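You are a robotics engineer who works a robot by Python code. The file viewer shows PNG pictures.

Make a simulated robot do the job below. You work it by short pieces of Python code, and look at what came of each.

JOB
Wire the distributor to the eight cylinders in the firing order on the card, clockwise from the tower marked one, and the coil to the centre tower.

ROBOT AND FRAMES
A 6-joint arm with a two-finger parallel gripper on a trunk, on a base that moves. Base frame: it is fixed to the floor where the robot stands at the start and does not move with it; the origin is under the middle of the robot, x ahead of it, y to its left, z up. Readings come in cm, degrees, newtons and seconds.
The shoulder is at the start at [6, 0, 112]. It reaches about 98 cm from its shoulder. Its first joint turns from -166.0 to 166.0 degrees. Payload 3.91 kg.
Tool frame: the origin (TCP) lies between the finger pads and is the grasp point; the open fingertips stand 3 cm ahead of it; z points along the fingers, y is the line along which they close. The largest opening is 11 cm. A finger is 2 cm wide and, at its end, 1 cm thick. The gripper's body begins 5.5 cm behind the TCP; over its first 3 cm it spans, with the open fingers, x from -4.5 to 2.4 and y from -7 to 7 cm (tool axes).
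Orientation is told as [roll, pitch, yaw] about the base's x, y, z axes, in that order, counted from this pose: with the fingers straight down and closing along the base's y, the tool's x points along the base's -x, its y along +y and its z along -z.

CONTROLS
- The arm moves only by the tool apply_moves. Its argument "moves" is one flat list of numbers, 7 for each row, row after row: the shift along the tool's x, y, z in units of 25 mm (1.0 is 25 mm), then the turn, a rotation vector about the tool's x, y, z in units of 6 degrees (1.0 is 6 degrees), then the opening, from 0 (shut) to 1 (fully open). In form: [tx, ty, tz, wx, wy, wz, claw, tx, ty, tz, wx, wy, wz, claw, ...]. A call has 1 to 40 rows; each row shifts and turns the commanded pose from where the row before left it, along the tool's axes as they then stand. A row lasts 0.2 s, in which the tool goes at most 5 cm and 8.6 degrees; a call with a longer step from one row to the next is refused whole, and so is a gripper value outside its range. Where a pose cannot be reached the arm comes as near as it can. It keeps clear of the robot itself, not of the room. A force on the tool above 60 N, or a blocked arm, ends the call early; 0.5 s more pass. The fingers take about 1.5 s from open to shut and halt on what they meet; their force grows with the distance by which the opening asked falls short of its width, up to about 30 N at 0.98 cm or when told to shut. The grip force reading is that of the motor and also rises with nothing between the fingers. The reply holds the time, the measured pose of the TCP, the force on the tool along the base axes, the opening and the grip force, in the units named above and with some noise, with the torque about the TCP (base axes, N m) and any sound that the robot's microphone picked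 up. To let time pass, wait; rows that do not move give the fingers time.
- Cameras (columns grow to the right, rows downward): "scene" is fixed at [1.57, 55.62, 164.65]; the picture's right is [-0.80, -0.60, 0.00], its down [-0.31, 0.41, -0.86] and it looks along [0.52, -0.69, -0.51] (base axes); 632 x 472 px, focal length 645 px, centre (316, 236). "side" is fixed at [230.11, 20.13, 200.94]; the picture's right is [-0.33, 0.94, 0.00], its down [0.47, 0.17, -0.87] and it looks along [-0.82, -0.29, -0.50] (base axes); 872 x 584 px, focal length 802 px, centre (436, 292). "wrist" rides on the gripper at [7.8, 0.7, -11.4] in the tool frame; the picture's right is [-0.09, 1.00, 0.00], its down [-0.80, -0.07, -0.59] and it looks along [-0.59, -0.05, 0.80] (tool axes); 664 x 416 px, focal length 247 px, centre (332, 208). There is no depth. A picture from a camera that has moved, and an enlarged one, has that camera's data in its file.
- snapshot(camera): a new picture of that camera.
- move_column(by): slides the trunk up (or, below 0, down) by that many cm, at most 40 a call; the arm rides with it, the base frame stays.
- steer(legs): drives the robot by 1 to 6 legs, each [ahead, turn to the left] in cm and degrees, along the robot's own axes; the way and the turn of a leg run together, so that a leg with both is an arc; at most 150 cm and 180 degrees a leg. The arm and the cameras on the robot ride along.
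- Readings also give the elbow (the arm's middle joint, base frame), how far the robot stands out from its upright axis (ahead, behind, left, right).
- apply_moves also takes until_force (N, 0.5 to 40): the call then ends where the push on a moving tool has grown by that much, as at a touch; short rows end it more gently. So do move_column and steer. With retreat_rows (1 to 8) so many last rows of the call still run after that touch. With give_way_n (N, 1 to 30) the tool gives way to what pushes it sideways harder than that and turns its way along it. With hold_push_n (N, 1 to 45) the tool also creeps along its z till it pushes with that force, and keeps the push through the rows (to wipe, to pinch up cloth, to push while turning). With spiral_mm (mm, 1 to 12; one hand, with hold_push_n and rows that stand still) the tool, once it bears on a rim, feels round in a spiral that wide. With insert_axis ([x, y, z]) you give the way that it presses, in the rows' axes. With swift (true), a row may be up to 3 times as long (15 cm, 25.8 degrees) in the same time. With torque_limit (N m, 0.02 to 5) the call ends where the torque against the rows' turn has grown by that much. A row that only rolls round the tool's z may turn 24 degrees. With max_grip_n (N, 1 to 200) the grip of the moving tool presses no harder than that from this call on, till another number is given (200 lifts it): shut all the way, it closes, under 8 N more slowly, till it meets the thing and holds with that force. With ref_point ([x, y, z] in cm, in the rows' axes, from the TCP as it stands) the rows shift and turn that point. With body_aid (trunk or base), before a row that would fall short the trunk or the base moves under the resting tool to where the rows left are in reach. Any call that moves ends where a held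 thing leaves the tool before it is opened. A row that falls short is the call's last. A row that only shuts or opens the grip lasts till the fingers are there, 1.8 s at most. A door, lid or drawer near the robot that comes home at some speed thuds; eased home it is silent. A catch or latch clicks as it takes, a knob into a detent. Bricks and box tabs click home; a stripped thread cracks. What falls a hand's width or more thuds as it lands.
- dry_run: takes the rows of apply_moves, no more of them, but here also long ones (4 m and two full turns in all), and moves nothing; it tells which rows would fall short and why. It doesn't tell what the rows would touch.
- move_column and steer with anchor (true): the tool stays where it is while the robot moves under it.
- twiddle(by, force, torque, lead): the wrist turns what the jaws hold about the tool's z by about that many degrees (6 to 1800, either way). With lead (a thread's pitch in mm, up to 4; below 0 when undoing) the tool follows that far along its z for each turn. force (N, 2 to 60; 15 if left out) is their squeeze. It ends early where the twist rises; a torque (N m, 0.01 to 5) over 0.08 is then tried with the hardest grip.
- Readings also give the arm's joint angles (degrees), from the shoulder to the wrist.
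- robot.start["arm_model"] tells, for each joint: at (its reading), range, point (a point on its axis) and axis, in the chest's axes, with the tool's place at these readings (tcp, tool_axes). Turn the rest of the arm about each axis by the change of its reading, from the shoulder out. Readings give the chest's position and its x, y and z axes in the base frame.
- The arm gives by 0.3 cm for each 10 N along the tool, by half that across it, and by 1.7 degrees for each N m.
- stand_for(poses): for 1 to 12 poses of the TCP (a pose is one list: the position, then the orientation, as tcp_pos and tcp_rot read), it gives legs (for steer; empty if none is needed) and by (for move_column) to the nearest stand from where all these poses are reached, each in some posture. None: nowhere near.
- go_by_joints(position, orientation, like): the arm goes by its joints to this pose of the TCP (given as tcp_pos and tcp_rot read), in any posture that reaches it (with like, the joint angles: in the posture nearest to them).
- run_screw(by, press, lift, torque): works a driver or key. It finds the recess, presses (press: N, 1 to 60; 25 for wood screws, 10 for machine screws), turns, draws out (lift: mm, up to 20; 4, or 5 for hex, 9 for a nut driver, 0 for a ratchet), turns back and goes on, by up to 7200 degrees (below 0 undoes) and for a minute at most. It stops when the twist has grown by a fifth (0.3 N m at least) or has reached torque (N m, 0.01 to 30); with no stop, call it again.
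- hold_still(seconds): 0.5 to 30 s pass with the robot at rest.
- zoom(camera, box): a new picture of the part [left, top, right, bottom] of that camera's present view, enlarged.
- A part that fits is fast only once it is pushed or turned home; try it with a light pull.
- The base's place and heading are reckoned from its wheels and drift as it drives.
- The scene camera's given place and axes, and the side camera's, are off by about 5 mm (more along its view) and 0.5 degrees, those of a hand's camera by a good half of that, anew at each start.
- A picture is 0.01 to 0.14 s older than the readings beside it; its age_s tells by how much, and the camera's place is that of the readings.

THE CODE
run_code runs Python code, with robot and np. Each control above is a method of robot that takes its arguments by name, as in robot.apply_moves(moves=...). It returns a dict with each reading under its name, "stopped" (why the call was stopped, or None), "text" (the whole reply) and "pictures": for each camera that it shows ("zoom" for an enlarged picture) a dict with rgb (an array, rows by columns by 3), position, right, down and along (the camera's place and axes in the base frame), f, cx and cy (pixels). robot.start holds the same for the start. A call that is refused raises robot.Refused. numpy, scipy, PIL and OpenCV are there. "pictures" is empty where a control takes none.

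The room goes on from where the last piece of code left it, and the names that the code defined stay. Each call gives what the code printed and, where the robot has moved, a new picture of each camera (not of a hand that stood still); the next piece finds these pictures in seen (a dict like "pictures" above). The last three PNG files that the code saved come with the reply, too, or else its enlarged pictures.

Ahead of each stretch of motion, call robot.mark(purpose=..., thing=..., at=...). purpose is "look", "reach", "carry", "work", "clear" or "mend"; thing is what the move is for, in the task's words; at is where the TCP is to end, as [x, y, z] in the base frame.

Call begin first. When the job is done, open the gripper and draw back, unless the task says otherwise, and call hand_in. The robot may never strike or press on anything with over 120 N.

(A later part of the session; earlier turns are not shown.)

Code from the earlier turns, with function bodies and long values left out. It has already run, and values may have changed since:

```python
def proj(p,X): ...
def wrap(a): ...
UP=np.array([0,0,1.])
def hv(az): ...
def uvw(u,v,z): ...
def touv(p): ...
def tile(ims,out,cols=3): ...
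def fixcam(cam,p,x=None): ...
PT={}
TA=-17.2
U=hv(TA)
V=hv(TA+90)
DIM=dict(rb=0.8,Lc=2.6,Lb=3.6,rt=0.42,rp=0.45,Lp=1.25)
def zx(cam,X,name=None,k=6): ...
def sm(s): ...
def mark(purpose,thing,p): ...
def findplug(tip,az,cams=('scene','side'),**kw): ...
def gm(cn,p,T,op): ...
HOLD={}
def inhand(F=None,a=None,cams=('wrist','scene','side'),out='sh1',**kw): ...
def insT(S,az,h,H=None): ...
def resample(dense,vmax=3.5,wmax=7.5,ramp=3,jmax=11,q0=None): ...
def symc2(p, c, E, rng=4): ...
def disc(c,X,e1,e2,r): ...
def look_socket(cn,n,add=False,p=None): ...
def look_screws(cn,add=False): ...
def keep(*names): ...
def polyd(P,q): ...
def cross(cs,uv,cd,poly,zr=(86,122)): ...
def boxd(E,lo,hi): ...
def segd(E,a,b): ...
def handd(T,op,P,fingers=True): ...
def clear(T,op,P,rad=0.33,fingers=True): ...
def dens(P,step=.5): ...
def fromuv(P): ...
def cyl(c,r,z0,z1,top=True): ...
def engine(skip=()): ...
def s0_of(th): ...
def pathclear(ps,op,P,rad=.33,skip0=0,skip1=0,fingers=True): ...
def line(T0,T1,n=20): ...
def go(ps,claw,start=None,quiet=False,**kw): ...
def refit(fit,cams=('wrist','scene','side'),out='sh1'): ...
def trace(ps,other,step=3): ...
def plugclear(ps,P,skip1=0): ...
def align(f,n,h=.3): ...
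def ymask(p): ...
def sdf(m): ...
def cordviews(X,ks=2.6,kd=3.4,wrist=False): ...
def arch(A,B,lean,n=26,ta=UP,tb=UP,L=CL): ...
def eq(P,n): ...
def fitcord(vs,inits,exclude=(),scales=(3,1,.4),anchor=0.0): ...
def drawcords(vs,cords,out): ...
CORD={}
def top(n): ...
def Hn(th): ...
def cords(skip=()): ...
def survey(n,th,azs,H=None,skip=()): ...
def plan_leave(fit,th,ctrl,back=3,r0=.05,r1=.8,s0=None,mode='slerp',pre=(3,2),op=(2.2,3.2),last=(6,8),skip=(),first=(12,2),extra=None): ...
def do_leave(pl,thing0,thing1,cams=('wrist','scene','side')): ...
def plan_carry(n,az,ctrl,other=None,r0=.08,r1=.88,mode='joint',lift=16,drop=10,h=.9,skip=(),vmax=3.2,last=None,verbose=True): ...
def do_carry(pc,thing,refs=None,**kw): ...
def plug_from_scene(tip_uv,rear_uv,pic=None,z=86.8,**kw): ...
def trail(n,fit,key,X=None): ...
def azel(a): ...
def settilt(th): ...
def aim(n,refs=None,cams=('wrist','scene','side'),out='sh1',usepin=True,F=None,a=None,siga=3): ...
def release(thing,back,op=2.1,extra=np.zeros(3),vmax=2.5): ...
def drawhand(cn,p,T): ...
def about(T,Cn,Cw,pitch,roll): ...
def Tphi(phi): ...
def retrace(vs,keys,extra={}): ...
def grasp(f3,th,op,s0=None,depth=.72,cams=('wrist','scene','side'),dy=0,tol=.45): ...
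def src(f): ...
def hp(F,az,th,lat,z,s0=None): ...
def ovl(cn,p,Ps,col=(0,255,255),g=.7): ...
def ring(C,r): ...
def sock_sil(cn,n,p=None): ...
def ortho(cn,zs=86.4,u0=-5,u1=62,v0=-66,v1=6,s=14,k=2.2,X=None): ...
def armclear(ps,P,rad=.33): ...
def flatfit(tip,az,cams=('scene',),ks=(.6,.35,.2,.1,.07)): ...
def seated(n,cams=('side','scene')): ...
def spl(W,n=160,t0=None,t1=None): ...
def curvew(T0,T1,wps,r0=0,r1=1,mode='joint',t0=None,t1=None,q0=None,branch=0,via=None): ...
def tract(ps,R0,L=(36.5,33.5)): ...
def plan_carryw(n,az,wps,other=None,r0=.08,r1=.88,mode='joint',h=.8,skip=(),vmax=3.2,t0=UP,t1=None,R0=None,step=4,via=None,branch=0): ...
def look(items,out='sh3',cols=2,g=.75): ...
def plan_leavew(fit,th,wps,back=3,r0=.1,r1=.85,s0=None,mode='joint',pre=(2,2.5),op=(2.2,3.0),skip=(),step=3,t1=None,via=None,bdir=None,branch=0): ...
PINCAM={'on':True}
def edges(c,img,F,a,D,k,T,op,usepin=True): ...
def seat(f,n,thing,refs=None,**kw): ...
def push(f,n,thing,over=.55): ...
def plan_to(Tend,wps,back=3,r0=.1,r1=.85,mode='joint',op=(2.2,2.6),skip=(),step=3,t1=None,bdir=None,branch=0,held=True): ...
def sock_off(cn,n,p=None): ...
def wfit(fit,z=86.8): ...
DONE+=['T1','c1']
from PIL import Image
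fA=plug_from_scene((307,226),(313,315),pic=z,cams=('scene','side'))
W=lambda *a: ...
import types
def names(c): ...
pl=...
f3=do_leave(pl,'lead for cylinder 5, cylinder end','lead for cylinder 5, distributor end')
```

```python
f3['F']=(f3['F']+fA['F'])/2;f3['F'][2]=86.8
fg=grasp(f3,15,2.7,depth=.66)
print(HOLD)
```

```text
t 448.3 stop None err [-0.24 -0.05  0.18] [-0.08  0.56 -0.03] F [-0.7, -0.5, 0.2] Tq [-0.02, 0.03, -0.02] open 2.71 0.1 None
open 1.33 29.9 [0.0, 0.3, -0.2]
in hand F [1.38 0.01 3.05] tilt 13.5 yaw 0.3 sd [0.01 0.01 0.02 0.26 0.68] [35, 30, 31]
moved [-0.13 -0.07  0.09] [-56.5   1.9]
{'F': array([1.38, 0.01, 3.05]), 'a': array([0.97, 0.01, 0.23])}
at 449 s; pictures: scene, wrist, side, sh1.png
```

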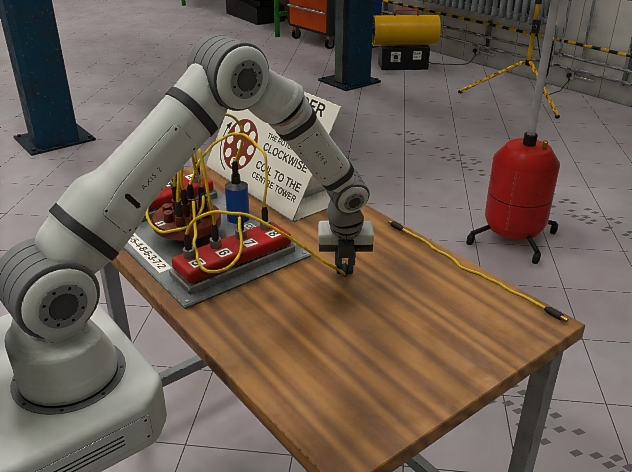

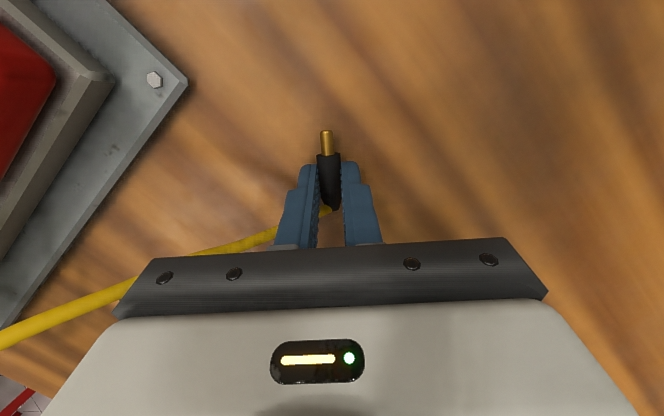

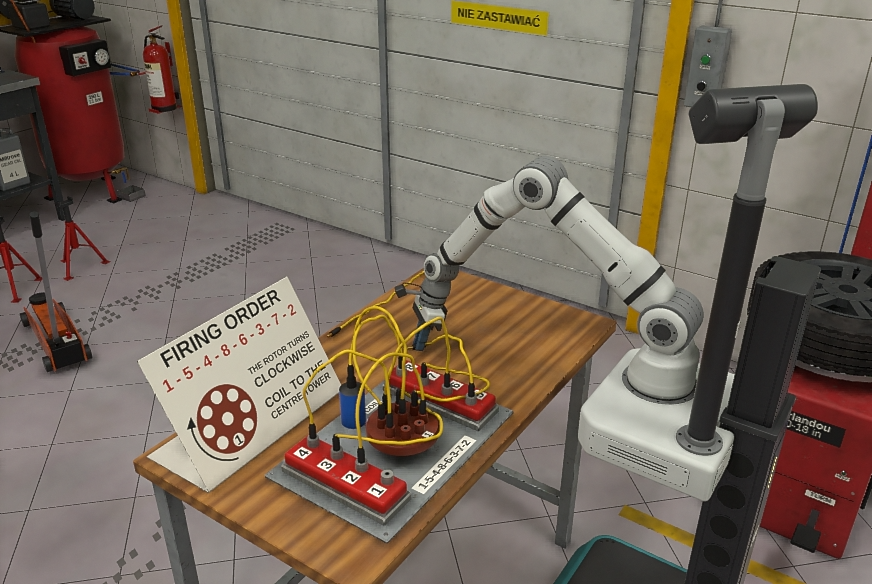

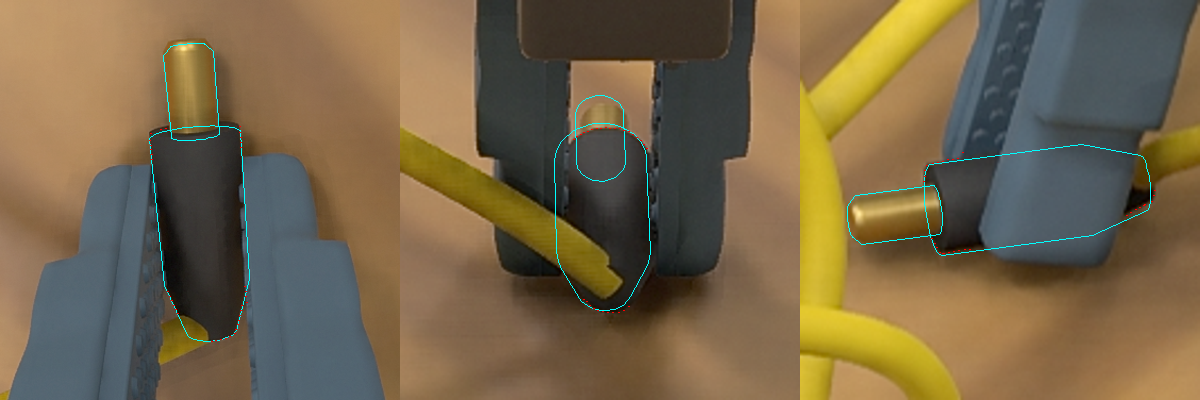

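```python
settilt(14.5)
for k in '263': print(k,touv(CORD[k])[::2].round(0).tolist())
pc=plan_carryw('T5',-108,[uvw(41.5,-30,101),uvw(44,-15,116),uvw(53,-2,124),uvw(69,3,123),uvw(79,-4,110)],other='c5',r0=.08,r1=.68,skip=('5',),step=2,t1=-UP*.9+hv(TA-100)*.45)
```

```text
2 [[72.0, -13.0, 98.0], [72.0, -14.0, 101.0], [72.0, -15.0, 104.0], [73.0, -15.0, 108.0], [75.0, -15.0, 110.0], [77.0, -16.0, 112.0], [80.0, -17.0, 113.0], [84.0, -17.0, 112.0], [86.0, -17.0, 111.0], [88.0, -17.0, 108.0], [89.0, -16.0, 105.0], [90.0, -16.0, 102.0], [90.0, -15.0, 99.0]]
6 [[59.0, -16.0, 97.0], [60.0, -15.0, 101.0], [60.0, -15.0, 104.0], [60.0, -15.0, 107.0], [61.0, -15.0, 110.0], [62.0, -15.0, 113.0], [65.0, -16.0, 114.0], [67.0, -17.0, 113.0], [69.0, -19.0, 111.0], [71.0, -20.0, 108.0], [72.0, -21.0, 106.0], [73.0, -22.0, 103.0], [74.0, -22.0, 100.0]]
3 [[72.0, -20.0, 98.0], [70.0, -18.0, 96.0], [69.0, -16.0, 94.0], [69.0, -13.0, 93.0], [70.0, -10.0, 93.0], [72.0, -8.0, 93.0], [75.0, -8.0, 94.0], [78.0, -9.0, 94.0], [81.0, -10.0, 95.0], [83.0, -13.0, 95.0], [85.0, -15.0, 96.0], [87.0, -18.0, 96.0], [89.0, -21.0, 97.0]]
rows 37 margin 19.9 min|q5| 28.6 max dq [7. 5. 4. 5. 5. 2.] end [-71.  49. 103. -83.  77. 152.]
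cords ((1.8, 'fing'), 36) engine ((1.7, 'fing'), 36) plug-eng (3.1, 34) plug-cords (2.6, 36) arm (14.6, 36) (13.6, 36)
seated: eng (0.4, 'fing') cords (0.9, 'fing') [-71.  52. 103. -84.  77. 154.]
[ 43. -37.  88.] pin -39,1 tool -41,-75 q [ -2.  46.  96.  24.  29. 111.] c (14.0, 'body') span 34 in tool [  1. -32. -13.]
[ 43. -36.  92.] pin -39,1 tool -41,-75 q [ -2.  41.  99.  22.  31. 114.] c (13.7, 'body') span 32 in tool [  0. -31.  -8.]
[ 43. -32.  97.] pin -34,-2 tool -34,-77 q [ -3.  33. 104.  17.  37. 115.] c (14.3, 'body') span 29 in tool [  3. -28.  -2.]
[ 43. -27. 102.] pin -24,-8 tool -8,-83 q [ -5.  26. 105.   9.  47. 114.] c (14.8, 'fing') span 26 in tool [  8. -23.   4.]
[ 44. -23. 106.] pin -12,-16 tool 102,-86 q [ -9.  20. 107.  -0.  57. 112.] c (15.0, 'cam') span 25 in tool [ 14. -17.   7.]
[ 44. -18. 110.] pin 1,-25 tool 151,-78 q [-15.  15. 109.  -9.  65. 111.] c (11.9, 'cam') span 25 in tool [18. -9.  8.]
[ 44. -14. 113.] pin 13,-34 tool 171,-69 q [-22.  10. 112. -19.  71. 111.] c (10.3, 'cam') span 26 in tool [20. -2.  8.]
[ 45. -11. 116.] pin 26,-44 tool -173,-60 q [-32.   4. 116. -28.  75. 112.] c (11.9, 'cam') span 27 in tool [20.  5.  7.]
[ 47.  -7. 118.] pin 38,-53 tool -159,-50 q [-43.  -0. 121. -37.  80. 116.] c (13.0, 'body') span 27 in tool [19.  9.  8.]
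[ 50.  -4. 120.] pin 51,-63 tool -146,-41 q [-56.  -3. 124. -45.  84. 120.] c (15.4, 'body') span 28 in tool [17. 12. 10.]
[ 54.  -2. 122.] pin 63,-72 tool -133,-31 q [-69.  -3. 126. -52.  89. 125.] c (16.7, 'fing') span 29 in tool [16. 10. 14.]
[ 59.  -0. 123.] pin 75,-82 tool -120,-22 q [-80.   1. 127. -60.  91. 130.] c (17.2, 'fing') span 30 in tool [17.  5. 18.]
[ 66.   1. 122.] pin 85,-89 tool -110,-16 q [-85.   8. 125. -68.  90. 134.] c (18.1, 'fing') span 30 in tool [17. -3. 19.]
[ 71.  -0. 119.] pin -95,-90 tool -108,-14 q [-85.  17. 118. -70.  89. 137.] c (17.1, 'fing') span 29 in tool [14. -9. 19.]
[ 75.  -2. 115.] pin -95,-90 tool -108,-14 q [-83.  26. 112. -72.  87. 139.] c (13.2, 'fing') span 27 in tool [ 10. -13.  17.]
[ 78.  -5. 110.] pin -95,-90 tool -108,-14 q [-80.  34. 108. -74.  84. 142.] c (9.7, 'fing') span 24 in tool [  6. -16.  14.]
[ 78.  -9. 104.] pin -95,-90 tool -108,-14 q [-76.  41. 106. -78.  81. 146.] c (6.9, 'fing') span 22 in tool [  2. -18.   9.]
[ 78. -12. 100.] pin -95,-90 tool -108,-14 q [-73.  47. 104. -82.  78. 150.] c (3.3, 'fing') span 20 in tool [ -2. -19.   5.]
[ 78. -13.  97.] pin -95,-90 tool -108,-14 q [-71.  49. 103. -83.  77. 152.] c (1.8, 'fing') span 19 in tool [ -4. -19.   3.]
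[ 78. -13.  97.] pin -95,-90 tool -108,-14 q [-71.  49. 103. -83.  77. 152.] c (1.8, 'fing') span 19 in tool [ -4. -19.   3.]
at 449 s; pictures: none, as the robot has not moved
```

```python
pc=plan_carryw('T5',-108,[uvw(41.5,-29,103),uvw(45,-14,119),uvw(54,-2,125),uvw(69,3,123),uvw(79,-4,110)],other='c5',r0=.2,r1=.72,skip=('5',),step=2,t1=-UP*.9+hv(TA-100)*.45)
```

```text
rows 39 margin 19.9 min|q5| 28.6 max dq [6. 5. 3. 5. 7. 3.] end [-71.  49. 103. -83.  77. 152.]
cords ((1.8, 'fing'), 38) engine ((1.7, 'fing'), 38) plug-eng (3.1, 36) plug-cords (2.6, 38) arm (14.6, 38) (13.6, 38)
seated: eng (0.4, 'fing') cords (0.9, 'fing') [-71.  52. 103. -84.  77. 154.]
[ 43. -37.  88.] pin -39,1 tool -41,-75 q [ -2.  46.  96.  24.  29. 111.] c (14.0, 'body') span 34 in tool [  1. -32. -13.]
[ 43. -36.  92.] pin -39,1 tool -41,-75 q [ -2.  41.  99.  22.  31. 114.] c (13.8, 'body') span 32 in tool [  0. -32.  -8.]
[ 43. -33.  97.] pin -39,1 tool -41,-75 q [ -3.  32. 105.  20.  34. 116.] c (14.2, 'body') span 29 in tool [  1. -29.  -3.]
[ 43. -29. 102.] pin -39,1 tool -41,-75 q [ -3.  23. 111.  18.  36. 119.] c (15.4, 'fing') span 26 in tool [  2. -25.   3.]
[ 44. -24. 107.] pin -33,-2 tool -32,-78 q [ -5.  16. 113.  14.  45. 119.] c (15.4, 'body') span 25 in tool [  5. -21.   9.]
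[ 45. -20. 111.] pin -21,-10 tool 6,-85 q [ -8.  11. 111.   6.  58. 117.] c (15.8, 'fing') span 25 in tool [ 10. -15.  13.]
[ 46. -16. 115.] pin -8,-18 tool 122,-84 q [-14.   7. 110.  -2.  68. 115.] c (15.8, 'fing') span 26 in tool [15. -8. 15.]
[ 47. -12. 117.] pin 4,-27 tool 157,-76 q [-22.   4. 110. -10.  76. 115.] c (15.3, 'cam') span 27 in tool [17. -1. 15.]
[ 48.  -8. 119.] pin 16,-37 tool 175,-67 q [-32.   1. 112. -19.  82. 115.] c (15.3, 'body') span 28 in tool [18.  5. 14.]
[ 50.  -5. 121.] pin 29,-46 tool -170,-57 q [-43.  -1. 114. -27.  86. 117.] c (15.1, 'body') span 28 in tool [17.  9. 13.]
[ 52.  -3. 122.] pin 41,-56 tool -156,-48 q [-55.  -1. 116. -35.  90. 120.] c (16.7, 'fing') span 29 in tool [16. 11. 15.]
[ 56.  -1. 122.] pin 54,-65 tool -142,-38 q [-67.   0. 118. -43.  93. 123.] c (17.0, 'fing') span 29 in tool [15. 10. 17.]
[ 60.   0. 123.] pin 66,-75 tool -130,-29 q [-77.   4. 119. -51.  94. 127.] c (17.4, 'fing') span 30 in tool [15.  7. 20.]
[ 66.   1. 122.] pin 78,-84 tool -117,-20 q [-83.   9. 120. -61.  92. 132.] c (18.0, 'fing') span 30 in tool [15. -1. 21.]
[ 71.  -0. 119.] pin -95,-90 tool -108,-14 q [-85.  17. 118. -70.  89. 137.] c (17.0, 'fing') span 29 in tool [14. -9. 19.]
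[ 75.  -2. 114.] pin -95,-90 tool -108,-14 q [-83.  26. 113. -72.  87. 139.] c (13.2, 'fing') span 27 in tool [ 10. -13.  17.]
[ 78.  -5. 110.] pin -95,-90 tool -108,-14 q [-80.  34. 108. -74.  84. 142.] c (9.7, 'fing') span 24 in tool [  6. -16.  14.]
[ 78.  -9. 104.] pin -95,-90 tool -108,-14 q [-76.  41. 106. -78.  81. 146.] c (6.9, 'fing') span 22 in tool [  2. -18.   9.]
[ 78. -12. 100.] pin -95,-90 tool -108,-14 q [-73.  47. 104. -82.  78. 150.] c (3.3, 'fing') span 20 in tool [ -2. -19.   5.]
[ 78. -13.  97.] pin -95,-90 tool -108,-14 q [-71.  49. 103. -83.  77. 152.] c (1.8, 'fing') span 19 in tool [ -4. -19.   3.]
[ 78. -13.  97.] pin -95,-90 tool -108,-14 q [-71.  49. 103. -83.  77. 152.] c (1.8, 'fing') span 19 in tool [ -4. -19.   3.]
at 449 s; pictures: none, as the robot has not moved
```

```python
refs=['T5','T1'];PINCAM['on']=False
f=do_carry(pc,'lead for cylinder 5, distributor end',refs)
look([('scene',PT['T5']+UP*4,3.5),('side',PT['T5']+UP*4,4.5)])
```

```text
t 457.5 stop None err [ 0.02 -0.15  0.02] [ 0.5  -0.25 -0.07] F [0.0, -0.6, -0.2] Tq [0.04, 0.0, 0.01] open 1.33 29.3 None
refs [] shift [0. 0. 0.]
in hand [1.49 0.02 2.99] 14.7 tip-socket [ 0.09 -0.06  0.71] lean [0.6 0.1] [94, 47, 23] [0.01 0.01 0.01 0.33 0.27]
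at 458 s; pictures: scene, wrist, side, sh1.png, sh3.png
```

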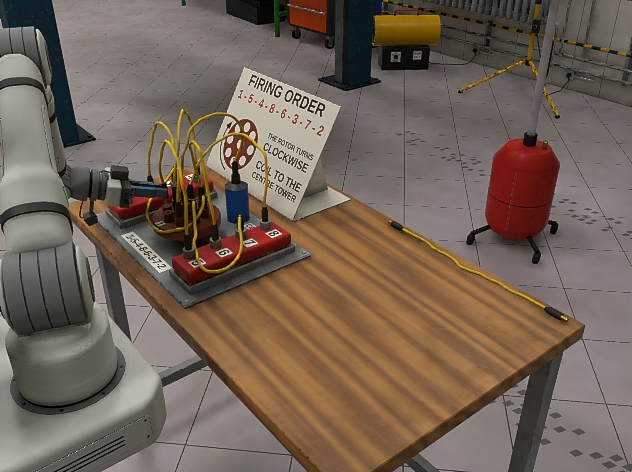

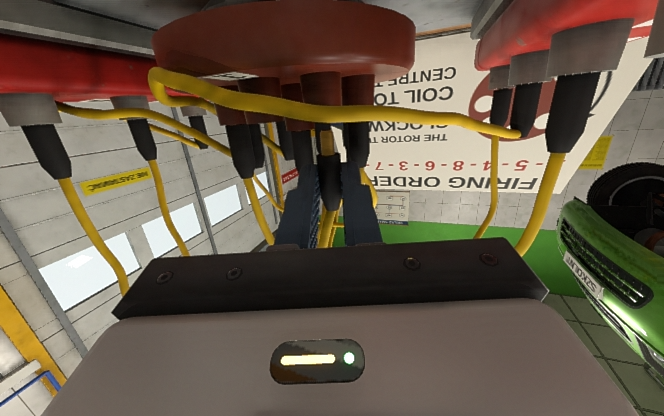

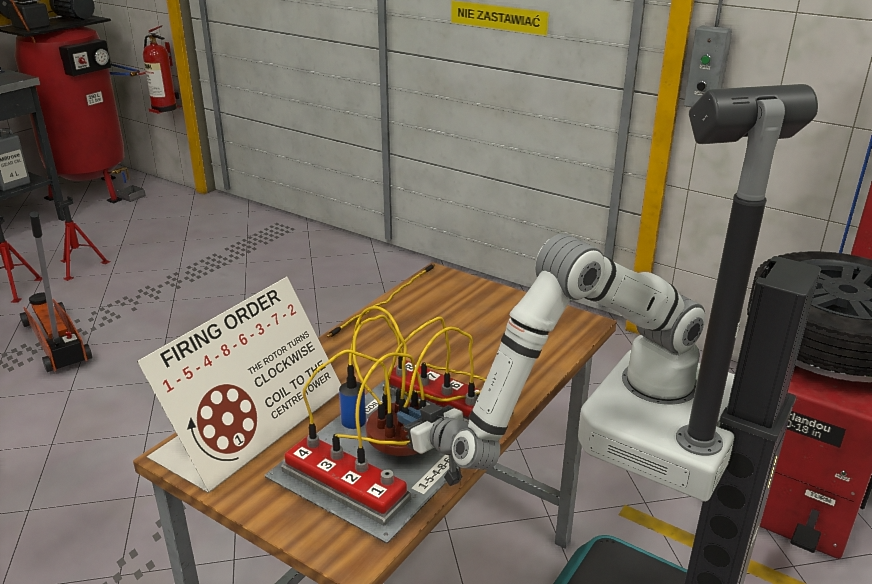

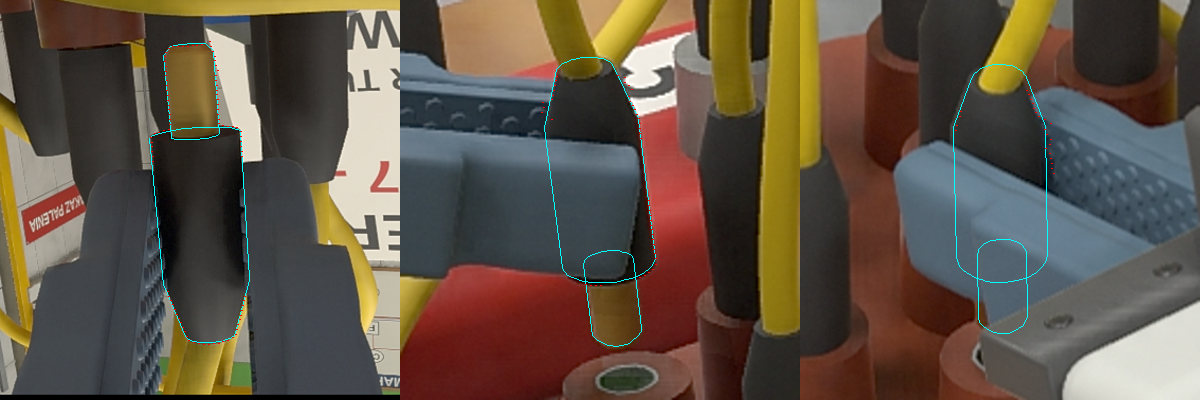

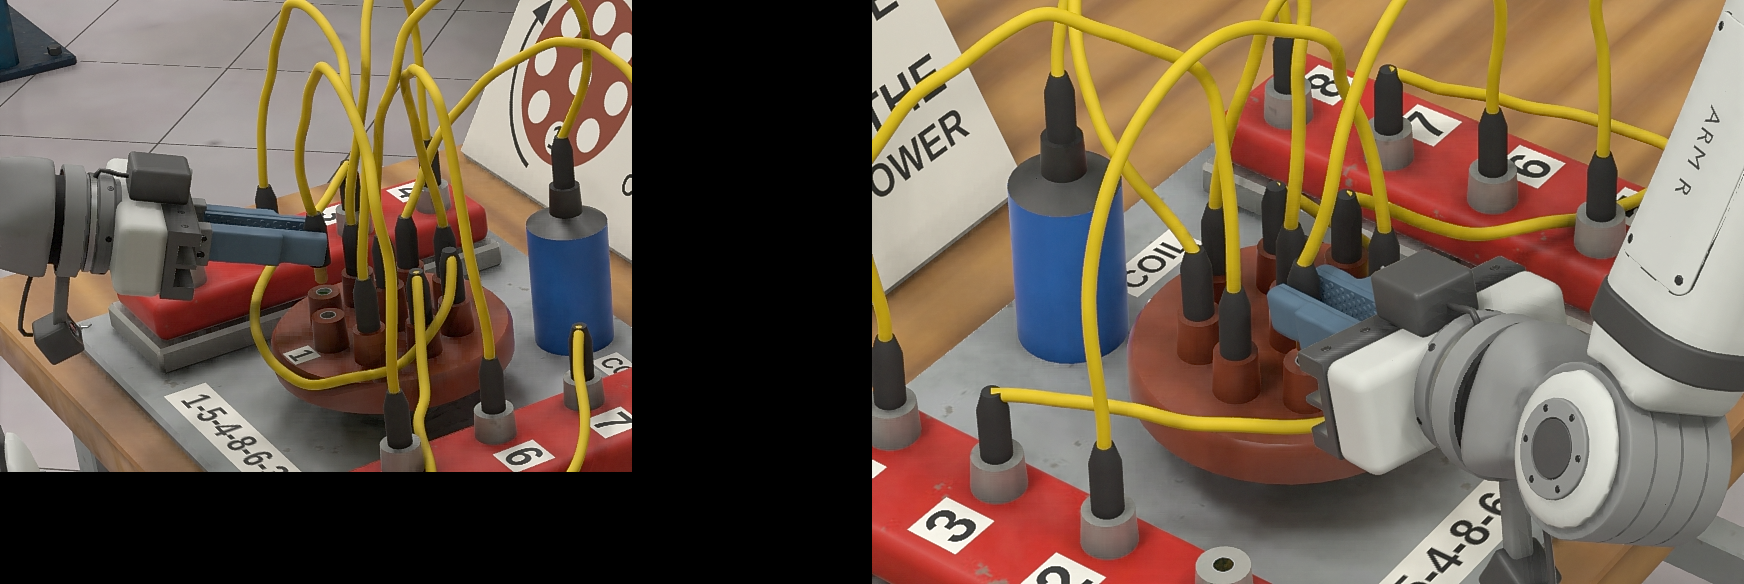

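```python
import inspect
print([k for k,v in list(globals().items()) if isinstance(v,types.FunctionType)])
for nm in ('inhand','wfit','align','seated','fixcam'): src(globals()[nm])
print(DIM)
PINCAM['on']=True
f=aim('T5',refs)
```

```text
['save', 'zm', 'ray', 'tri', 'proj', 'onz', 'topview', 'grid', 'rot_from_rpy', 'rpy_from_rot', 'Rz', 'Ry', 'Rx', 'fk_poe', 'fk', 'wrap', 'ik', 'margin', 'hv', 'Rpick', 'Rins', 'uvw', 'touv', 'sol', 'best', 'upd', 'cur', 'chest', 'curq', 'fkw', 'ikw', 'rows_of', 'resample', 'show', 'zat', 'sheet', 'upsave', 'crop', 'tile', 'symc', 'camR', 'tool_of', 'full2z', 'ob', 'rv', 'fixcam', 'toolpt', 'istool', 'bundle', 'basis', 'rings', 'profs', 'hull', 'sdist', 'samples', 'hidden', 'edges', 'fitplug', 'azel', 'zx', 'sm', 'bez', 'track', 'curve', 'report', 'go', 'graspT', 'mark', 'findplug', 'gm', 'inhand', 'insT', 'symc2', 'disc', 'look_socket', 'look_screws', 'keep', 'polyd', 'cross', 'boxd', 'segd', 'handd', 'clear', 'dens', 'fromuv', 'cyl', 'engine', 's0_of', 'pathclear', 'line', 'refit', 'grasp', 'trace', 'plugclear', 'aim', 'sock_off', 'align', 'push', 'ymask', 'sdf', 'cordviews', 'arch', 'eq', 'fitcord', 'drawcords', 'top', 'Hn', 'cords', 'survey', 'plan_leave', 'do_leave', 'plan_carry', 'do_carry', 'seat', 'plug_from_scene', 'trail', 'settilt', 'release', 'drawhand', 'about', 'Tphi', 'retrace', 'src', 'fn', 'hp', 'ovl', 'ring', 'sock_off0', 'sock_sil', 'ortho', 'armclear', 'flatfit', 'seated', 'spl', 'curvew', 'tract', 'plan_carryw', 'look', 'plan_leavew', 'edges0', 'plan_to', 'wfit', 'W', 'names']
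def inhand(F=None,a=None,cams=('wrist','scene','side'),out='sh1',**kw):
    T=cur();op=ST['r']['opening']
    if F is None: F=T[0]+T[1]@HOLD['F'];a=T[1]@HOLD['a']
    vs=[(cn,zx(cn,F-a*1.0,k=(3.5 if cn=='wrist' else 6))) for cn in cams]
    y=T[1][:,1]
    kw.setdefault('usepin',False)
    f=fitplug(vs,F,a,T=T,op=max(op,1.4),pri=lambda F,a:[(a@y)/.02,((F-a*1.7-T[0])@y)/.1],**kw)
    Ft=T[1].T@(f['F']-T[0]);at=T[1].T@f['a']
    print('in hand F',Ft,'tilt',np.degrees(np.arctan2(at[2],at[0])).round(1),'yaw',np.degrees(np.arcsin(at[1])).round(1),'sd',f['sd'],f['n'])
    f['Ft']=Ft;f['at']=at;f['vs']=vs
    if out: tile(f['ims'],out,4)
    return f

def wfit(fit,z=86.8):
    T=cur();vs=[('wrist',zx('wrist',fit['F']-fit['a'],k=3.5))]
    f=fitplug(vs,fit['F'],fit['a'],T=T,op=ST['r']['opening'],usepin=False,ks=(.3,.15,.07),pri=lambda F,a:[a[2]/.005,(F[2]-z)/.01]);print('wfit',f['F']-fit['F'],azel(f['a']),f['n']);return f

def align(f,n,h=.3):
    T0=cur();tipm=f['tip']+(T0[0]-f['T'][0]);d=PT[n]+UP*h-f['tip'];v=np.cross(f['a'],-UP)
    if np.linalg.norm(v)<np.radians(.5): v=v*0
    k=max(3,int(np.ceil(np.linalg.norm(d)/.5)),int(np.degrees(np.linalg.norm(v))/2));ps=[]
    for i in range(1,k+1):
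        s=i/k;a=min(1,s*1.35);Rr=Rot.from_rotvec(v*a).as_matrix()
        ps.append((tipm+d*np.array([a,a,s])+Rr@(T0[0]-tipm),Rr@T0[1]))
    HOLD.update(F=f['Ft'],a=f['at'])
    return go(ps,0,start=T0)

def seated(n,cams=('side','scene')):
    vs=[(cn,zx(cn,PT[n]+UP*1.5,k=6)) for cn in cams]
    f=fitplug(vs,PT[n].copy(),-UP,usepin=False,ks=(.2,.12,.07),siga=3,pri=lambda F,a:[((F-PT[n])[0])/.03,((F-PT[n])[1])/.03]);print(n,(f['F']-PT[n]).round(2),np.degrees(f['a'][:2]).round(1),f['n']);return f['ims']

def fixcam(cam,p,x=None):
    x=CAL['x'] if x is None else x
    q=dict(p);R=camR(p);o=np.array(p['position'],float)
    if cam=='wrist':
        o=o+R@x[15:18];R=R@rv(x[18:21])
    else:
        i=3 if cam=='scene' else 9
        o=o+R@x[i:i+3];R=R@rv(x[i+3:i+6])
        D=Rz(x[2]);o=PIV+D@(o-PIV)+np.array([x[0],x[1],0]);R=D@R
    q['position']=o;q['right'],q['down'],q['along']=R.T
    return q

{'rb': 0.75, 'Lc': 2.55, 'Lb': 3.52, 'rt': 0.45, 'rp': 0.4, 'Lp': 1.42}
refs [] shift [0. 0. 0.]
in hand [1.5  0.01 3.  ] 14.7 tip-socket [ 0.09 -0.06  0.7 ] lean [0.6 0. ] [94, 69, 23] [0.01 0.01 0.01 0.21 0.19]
at 458 s; pictures: sh1.png
```

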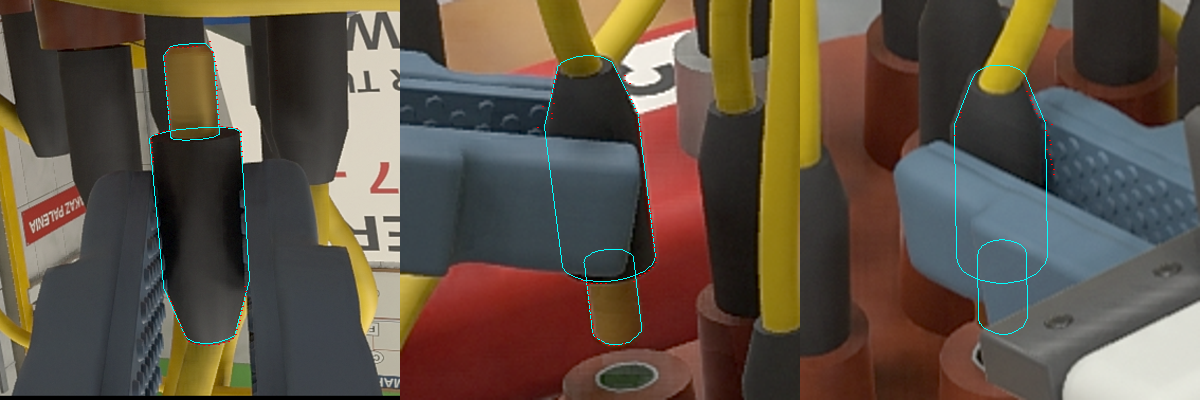

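```python
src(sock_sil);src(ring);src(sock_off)
from PIL import ImageDraw
def sockview(n,f,cams=('wrist','scene','side'),out='sh2'):
    ims=[]
    for cn in cams:
        p=zx(cn,PT[n]+UP*(.3 if cn!='wrist' else -.3),k=(3.5 if cn=='wrist' else 6));c=fixcam(cn,p)
        s=2 if cn!='wrist' else 1
        im=Image.fromarray((255*(np.asarray(p['rgb'])/255.)**.7).astype(np.uint8));uv0=proj(c,PT[n]);S=4 if cn!='wrist' else 1.6;hw=300/S
        im=im.transform((600,600),Image.AFFINE,(1/S,0,uv0[0]-hw,0,1/S,uv0[1]-hw),Image.BICUBIC);d=ImageDraw.Draw(im)
        t=np.linspace(0,2*np.pi,40);C=np.c_[np.cos(t),np.sin(t),0*t]
        def dr(P,col):
            q=(proj(c,P)-uv0+hw)*S
            for x in q: d.ellipse([x[0]-1,x[1]-1,x[0]+1,x[1]+1],fill=col)
        dr(PT[n]+C*.45,(0,255,255));dr(PT[n]+C*1.1,(0,255,255));dr(PT[n]+C*1.1-UP*2,(0,255,0))
        dr(f['tip']+C*.4,(255,0,255));h=(PT[n][2]-f['tip'][2])/f['a'][2];dr(f['tip']+f['a']*h+C*.4,(255,255,0));dr(f['F']+C*.4,(255,0,255))
        ims.append(im)
    tile(ims,out,3)
sockview('T5',f)
```

```text
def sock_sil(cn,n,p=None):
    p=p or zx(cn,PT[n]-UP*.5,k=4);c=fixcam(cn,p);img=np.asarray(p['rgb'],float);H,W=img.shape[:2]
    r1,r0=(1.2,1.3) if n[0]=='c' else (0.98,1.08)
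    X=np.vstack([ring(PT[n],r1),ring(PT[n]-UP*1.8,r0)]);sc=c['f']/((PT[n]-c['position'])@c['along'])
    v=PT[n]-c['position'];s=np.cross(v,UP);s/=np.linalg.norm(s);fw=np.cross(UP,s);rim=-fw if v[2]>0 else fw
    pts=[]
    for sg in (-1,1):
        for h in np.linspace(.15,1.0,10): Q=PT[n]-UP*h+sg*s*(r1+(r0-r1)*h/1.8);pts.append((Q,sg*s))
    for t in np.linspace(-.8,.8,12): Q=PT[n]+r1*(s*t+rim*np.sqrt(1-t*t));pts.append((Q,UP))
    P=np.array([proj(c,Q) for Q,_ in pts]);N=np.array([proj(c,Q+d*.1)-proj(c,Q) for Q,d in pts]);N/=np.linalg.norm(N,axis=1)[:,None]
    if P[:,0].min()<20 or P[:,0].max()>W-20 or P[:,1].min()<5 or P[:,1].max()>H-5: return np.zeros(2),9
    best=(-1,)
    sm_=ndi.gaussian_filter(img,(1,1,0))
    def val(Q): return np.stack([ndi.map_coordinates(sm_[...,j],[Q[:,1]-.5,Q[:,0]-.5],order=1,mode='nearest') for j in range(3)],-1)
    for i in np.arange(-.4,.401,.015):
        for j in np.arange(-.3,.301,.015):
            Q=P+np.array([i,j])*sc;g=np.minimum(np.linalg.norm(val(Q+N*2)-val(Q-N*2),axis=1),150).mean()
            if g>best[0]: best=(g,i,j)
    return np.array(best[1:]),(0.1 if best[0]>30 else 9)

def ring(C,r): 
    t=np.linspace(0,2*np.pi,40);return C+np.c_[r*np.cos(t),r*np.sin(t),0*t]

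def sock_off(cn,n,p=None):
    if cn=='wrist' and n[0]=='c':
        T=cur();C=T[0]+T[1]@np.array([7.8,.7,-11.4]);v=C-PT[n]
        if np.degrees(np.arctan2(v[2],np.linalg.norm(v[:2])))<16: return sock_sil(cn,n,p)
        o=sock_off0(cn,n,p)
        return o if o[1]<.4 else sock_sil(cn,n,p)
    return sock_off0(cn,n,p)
at 458 s; pictures: sh2.png
```

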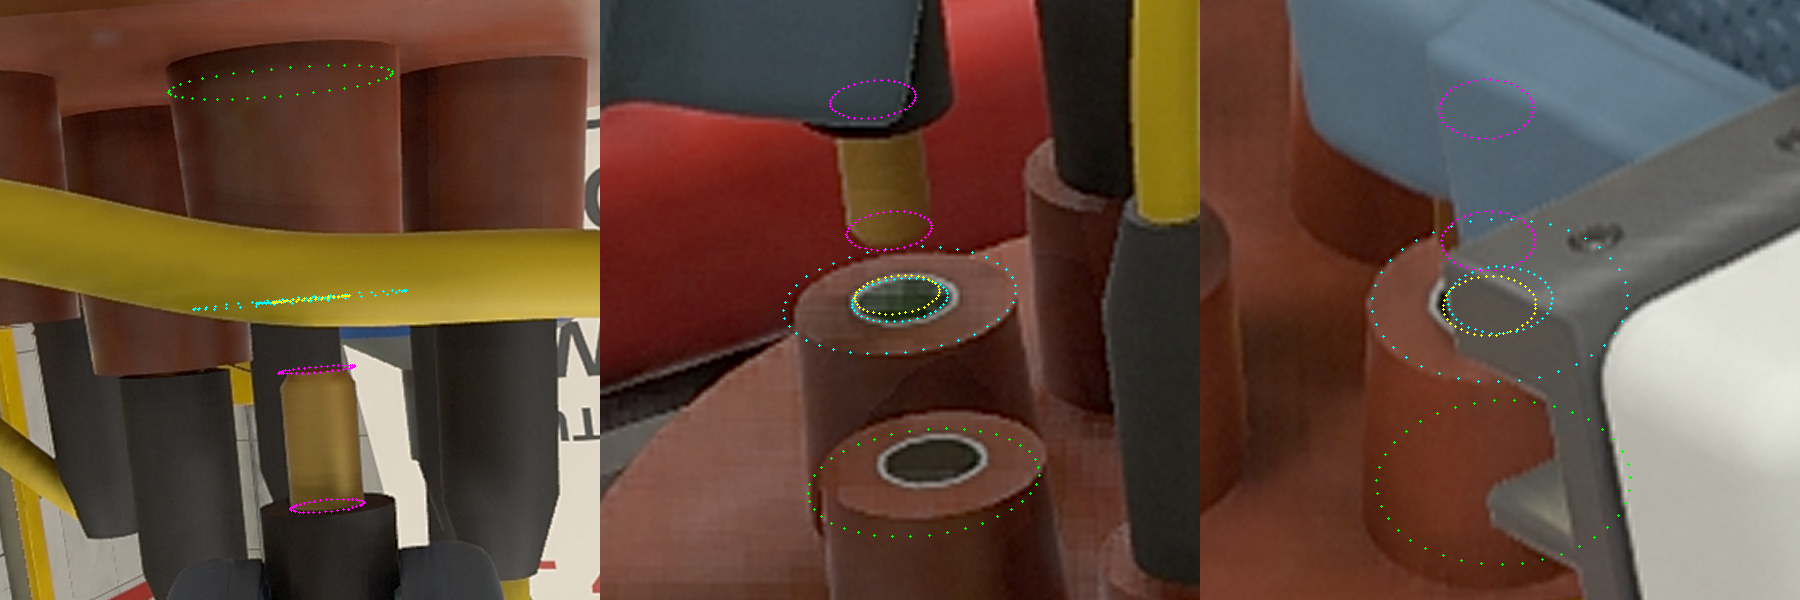

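```python
f['tip']=f['tip']+V*.07-U*.015
ok=push(f,'T5','lead for cylinder 5, distributor end',over=.62)
print(ok,DONE)
```

```text
t 459.0 stop None err [-0.09  0.14 -0.02] [-0.21  0.13 -0.  ] F [-1.3, 0.4, 2.5] Tq [-0.06, 0.09, 0.01] open 1.33 30.5 None
t 460.4 stop None err [0.05 0.11 0.5 ] [-0.93  0.52 -0.14] F [-1.4, -0.7, 16.6] Tq [-0.28, 0.25, -0.04] open 1.33 29.6 snap
in hand F [1.45 0.   3.  ] tilt 14.1 yaw 0.3 sd [0.01 0.01 0.01 0.36 0.33] [34, 53, 33]
face [-0.01 -0.01 -0.03] [-53.5 -89.7] SNAP
True ['c8', 'T8', 'c6', 'T6', 'TC', 'coil', 'T4', 'c4', 'T3', 'c3', 'T7', 'c7', 'T2', 'c2', 'c5', 'T5']
at 460 s; pictures: scene, wrist, side, sh1.png
```

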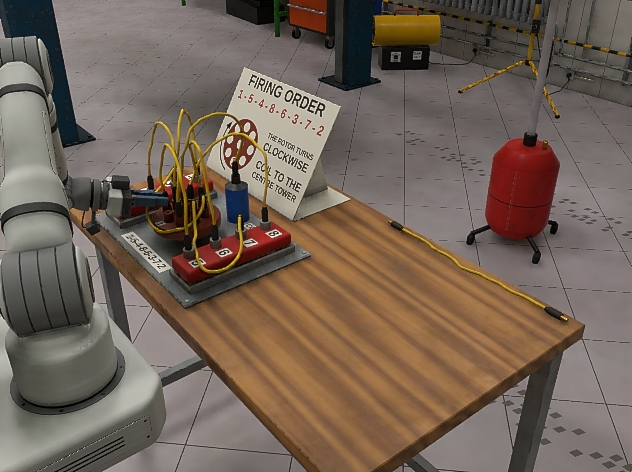

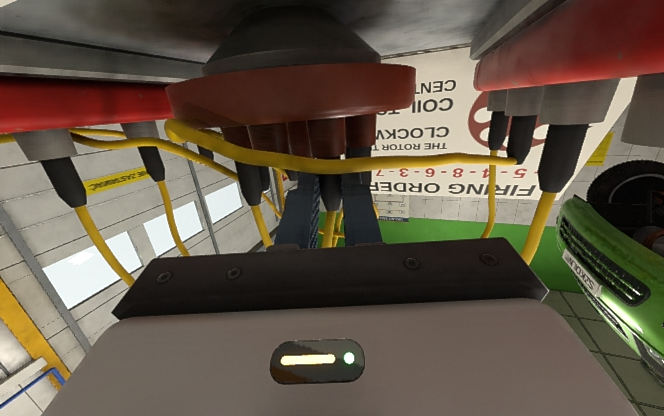

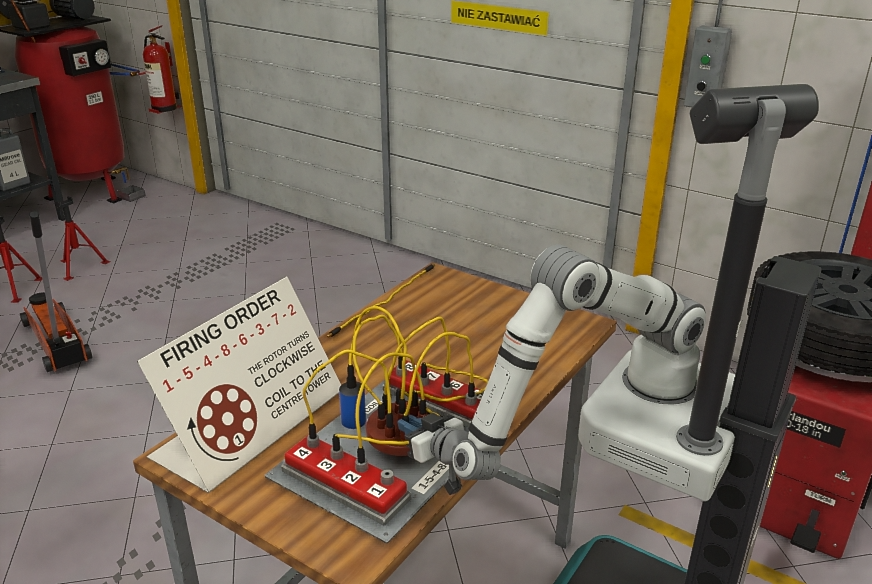

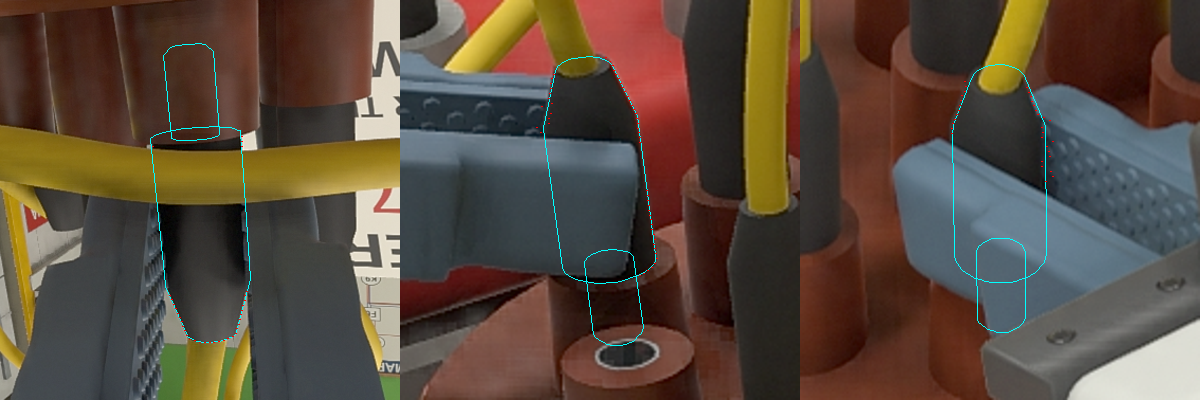

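```python
vs=cordviews((top('c5')+top('T5'))/2+UP*6,ks=3.2,kd=4.2,wrist=True)
ini=[arch(top('c5'),top('T5'),l) for l in (-25,-10,0,10,25)]
CORD['5']=ini[2]
retrace(vs,['5','6','2','3'],{'5':ini})
drawcords(vs[:2],CORD,'sh2')
zI0=robot.zoom(camera='scene',box=[370,195,475,273])['pictures']['zoom'];zI1=robot.zoom(camera='scene',box=[490,270,595,348])['pictures']['zoom']
zS=robot.zoom(camera='side',box=[305,250,450,347])['pictures']['zoom']
tile([Image.fromarray(q['rgb']) for q in (zI0,zI1,zS)],'sh3',2)
```

```text
5 [167, 191, 205, 205, 205, 249] [[59.0, -9.0, 97.0], [60.0, -9.0, 102.0], [58.0, -11.0, 106.0], [59.0, -15.0, 107.0], [63.0, -17.0, 105.0], [67.0, -18.0, 104.0], [71.0, -16.0, 104.0], [75.0, -14.0, 103.0], [78.0, -13.0, 100.0]]
6 [192] [[59.0, -16.0, 97.0], [60.0, -15.0, 102.0], [60.0, -15.0, 106.0], [61.0, -15.0, 111.0], [65.0, -17.0, 113.0], [69.0, -19.0, 111.0], [73.0, -21.0, 108.0], [74.0, -22.0, 104.0], [74.0, -21.0, 100.0]]
2 [222] [[72.0, -13.0, 98.0], [72.0, -14.0, 103.0], [73.0, -15.0, 108.0], [76.0, -16.0, 111.0], [80.0, -17.0, 112.0], [85.0, -17.0, 111.0], [88.0, -17.0, 108.0], [90.0, -16.0, 103.0], [90.0, -16.0, 99.0]]
3 [136] [[72.0, -20.0, 98.0], [69.0, -17.0, 95.0], [69.0, -13.0, 93.0], [71.0, -9.0, 93.0], [76.0, -8.0, 94.0], [80.0, -10.0, 95.0], [84.0, -13.0, 95.0], [86.0, -17.0, 96.0], [89.0, -21.0, 97.0]]
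at 460 s; pictures: sh2.png, sh3.png
```

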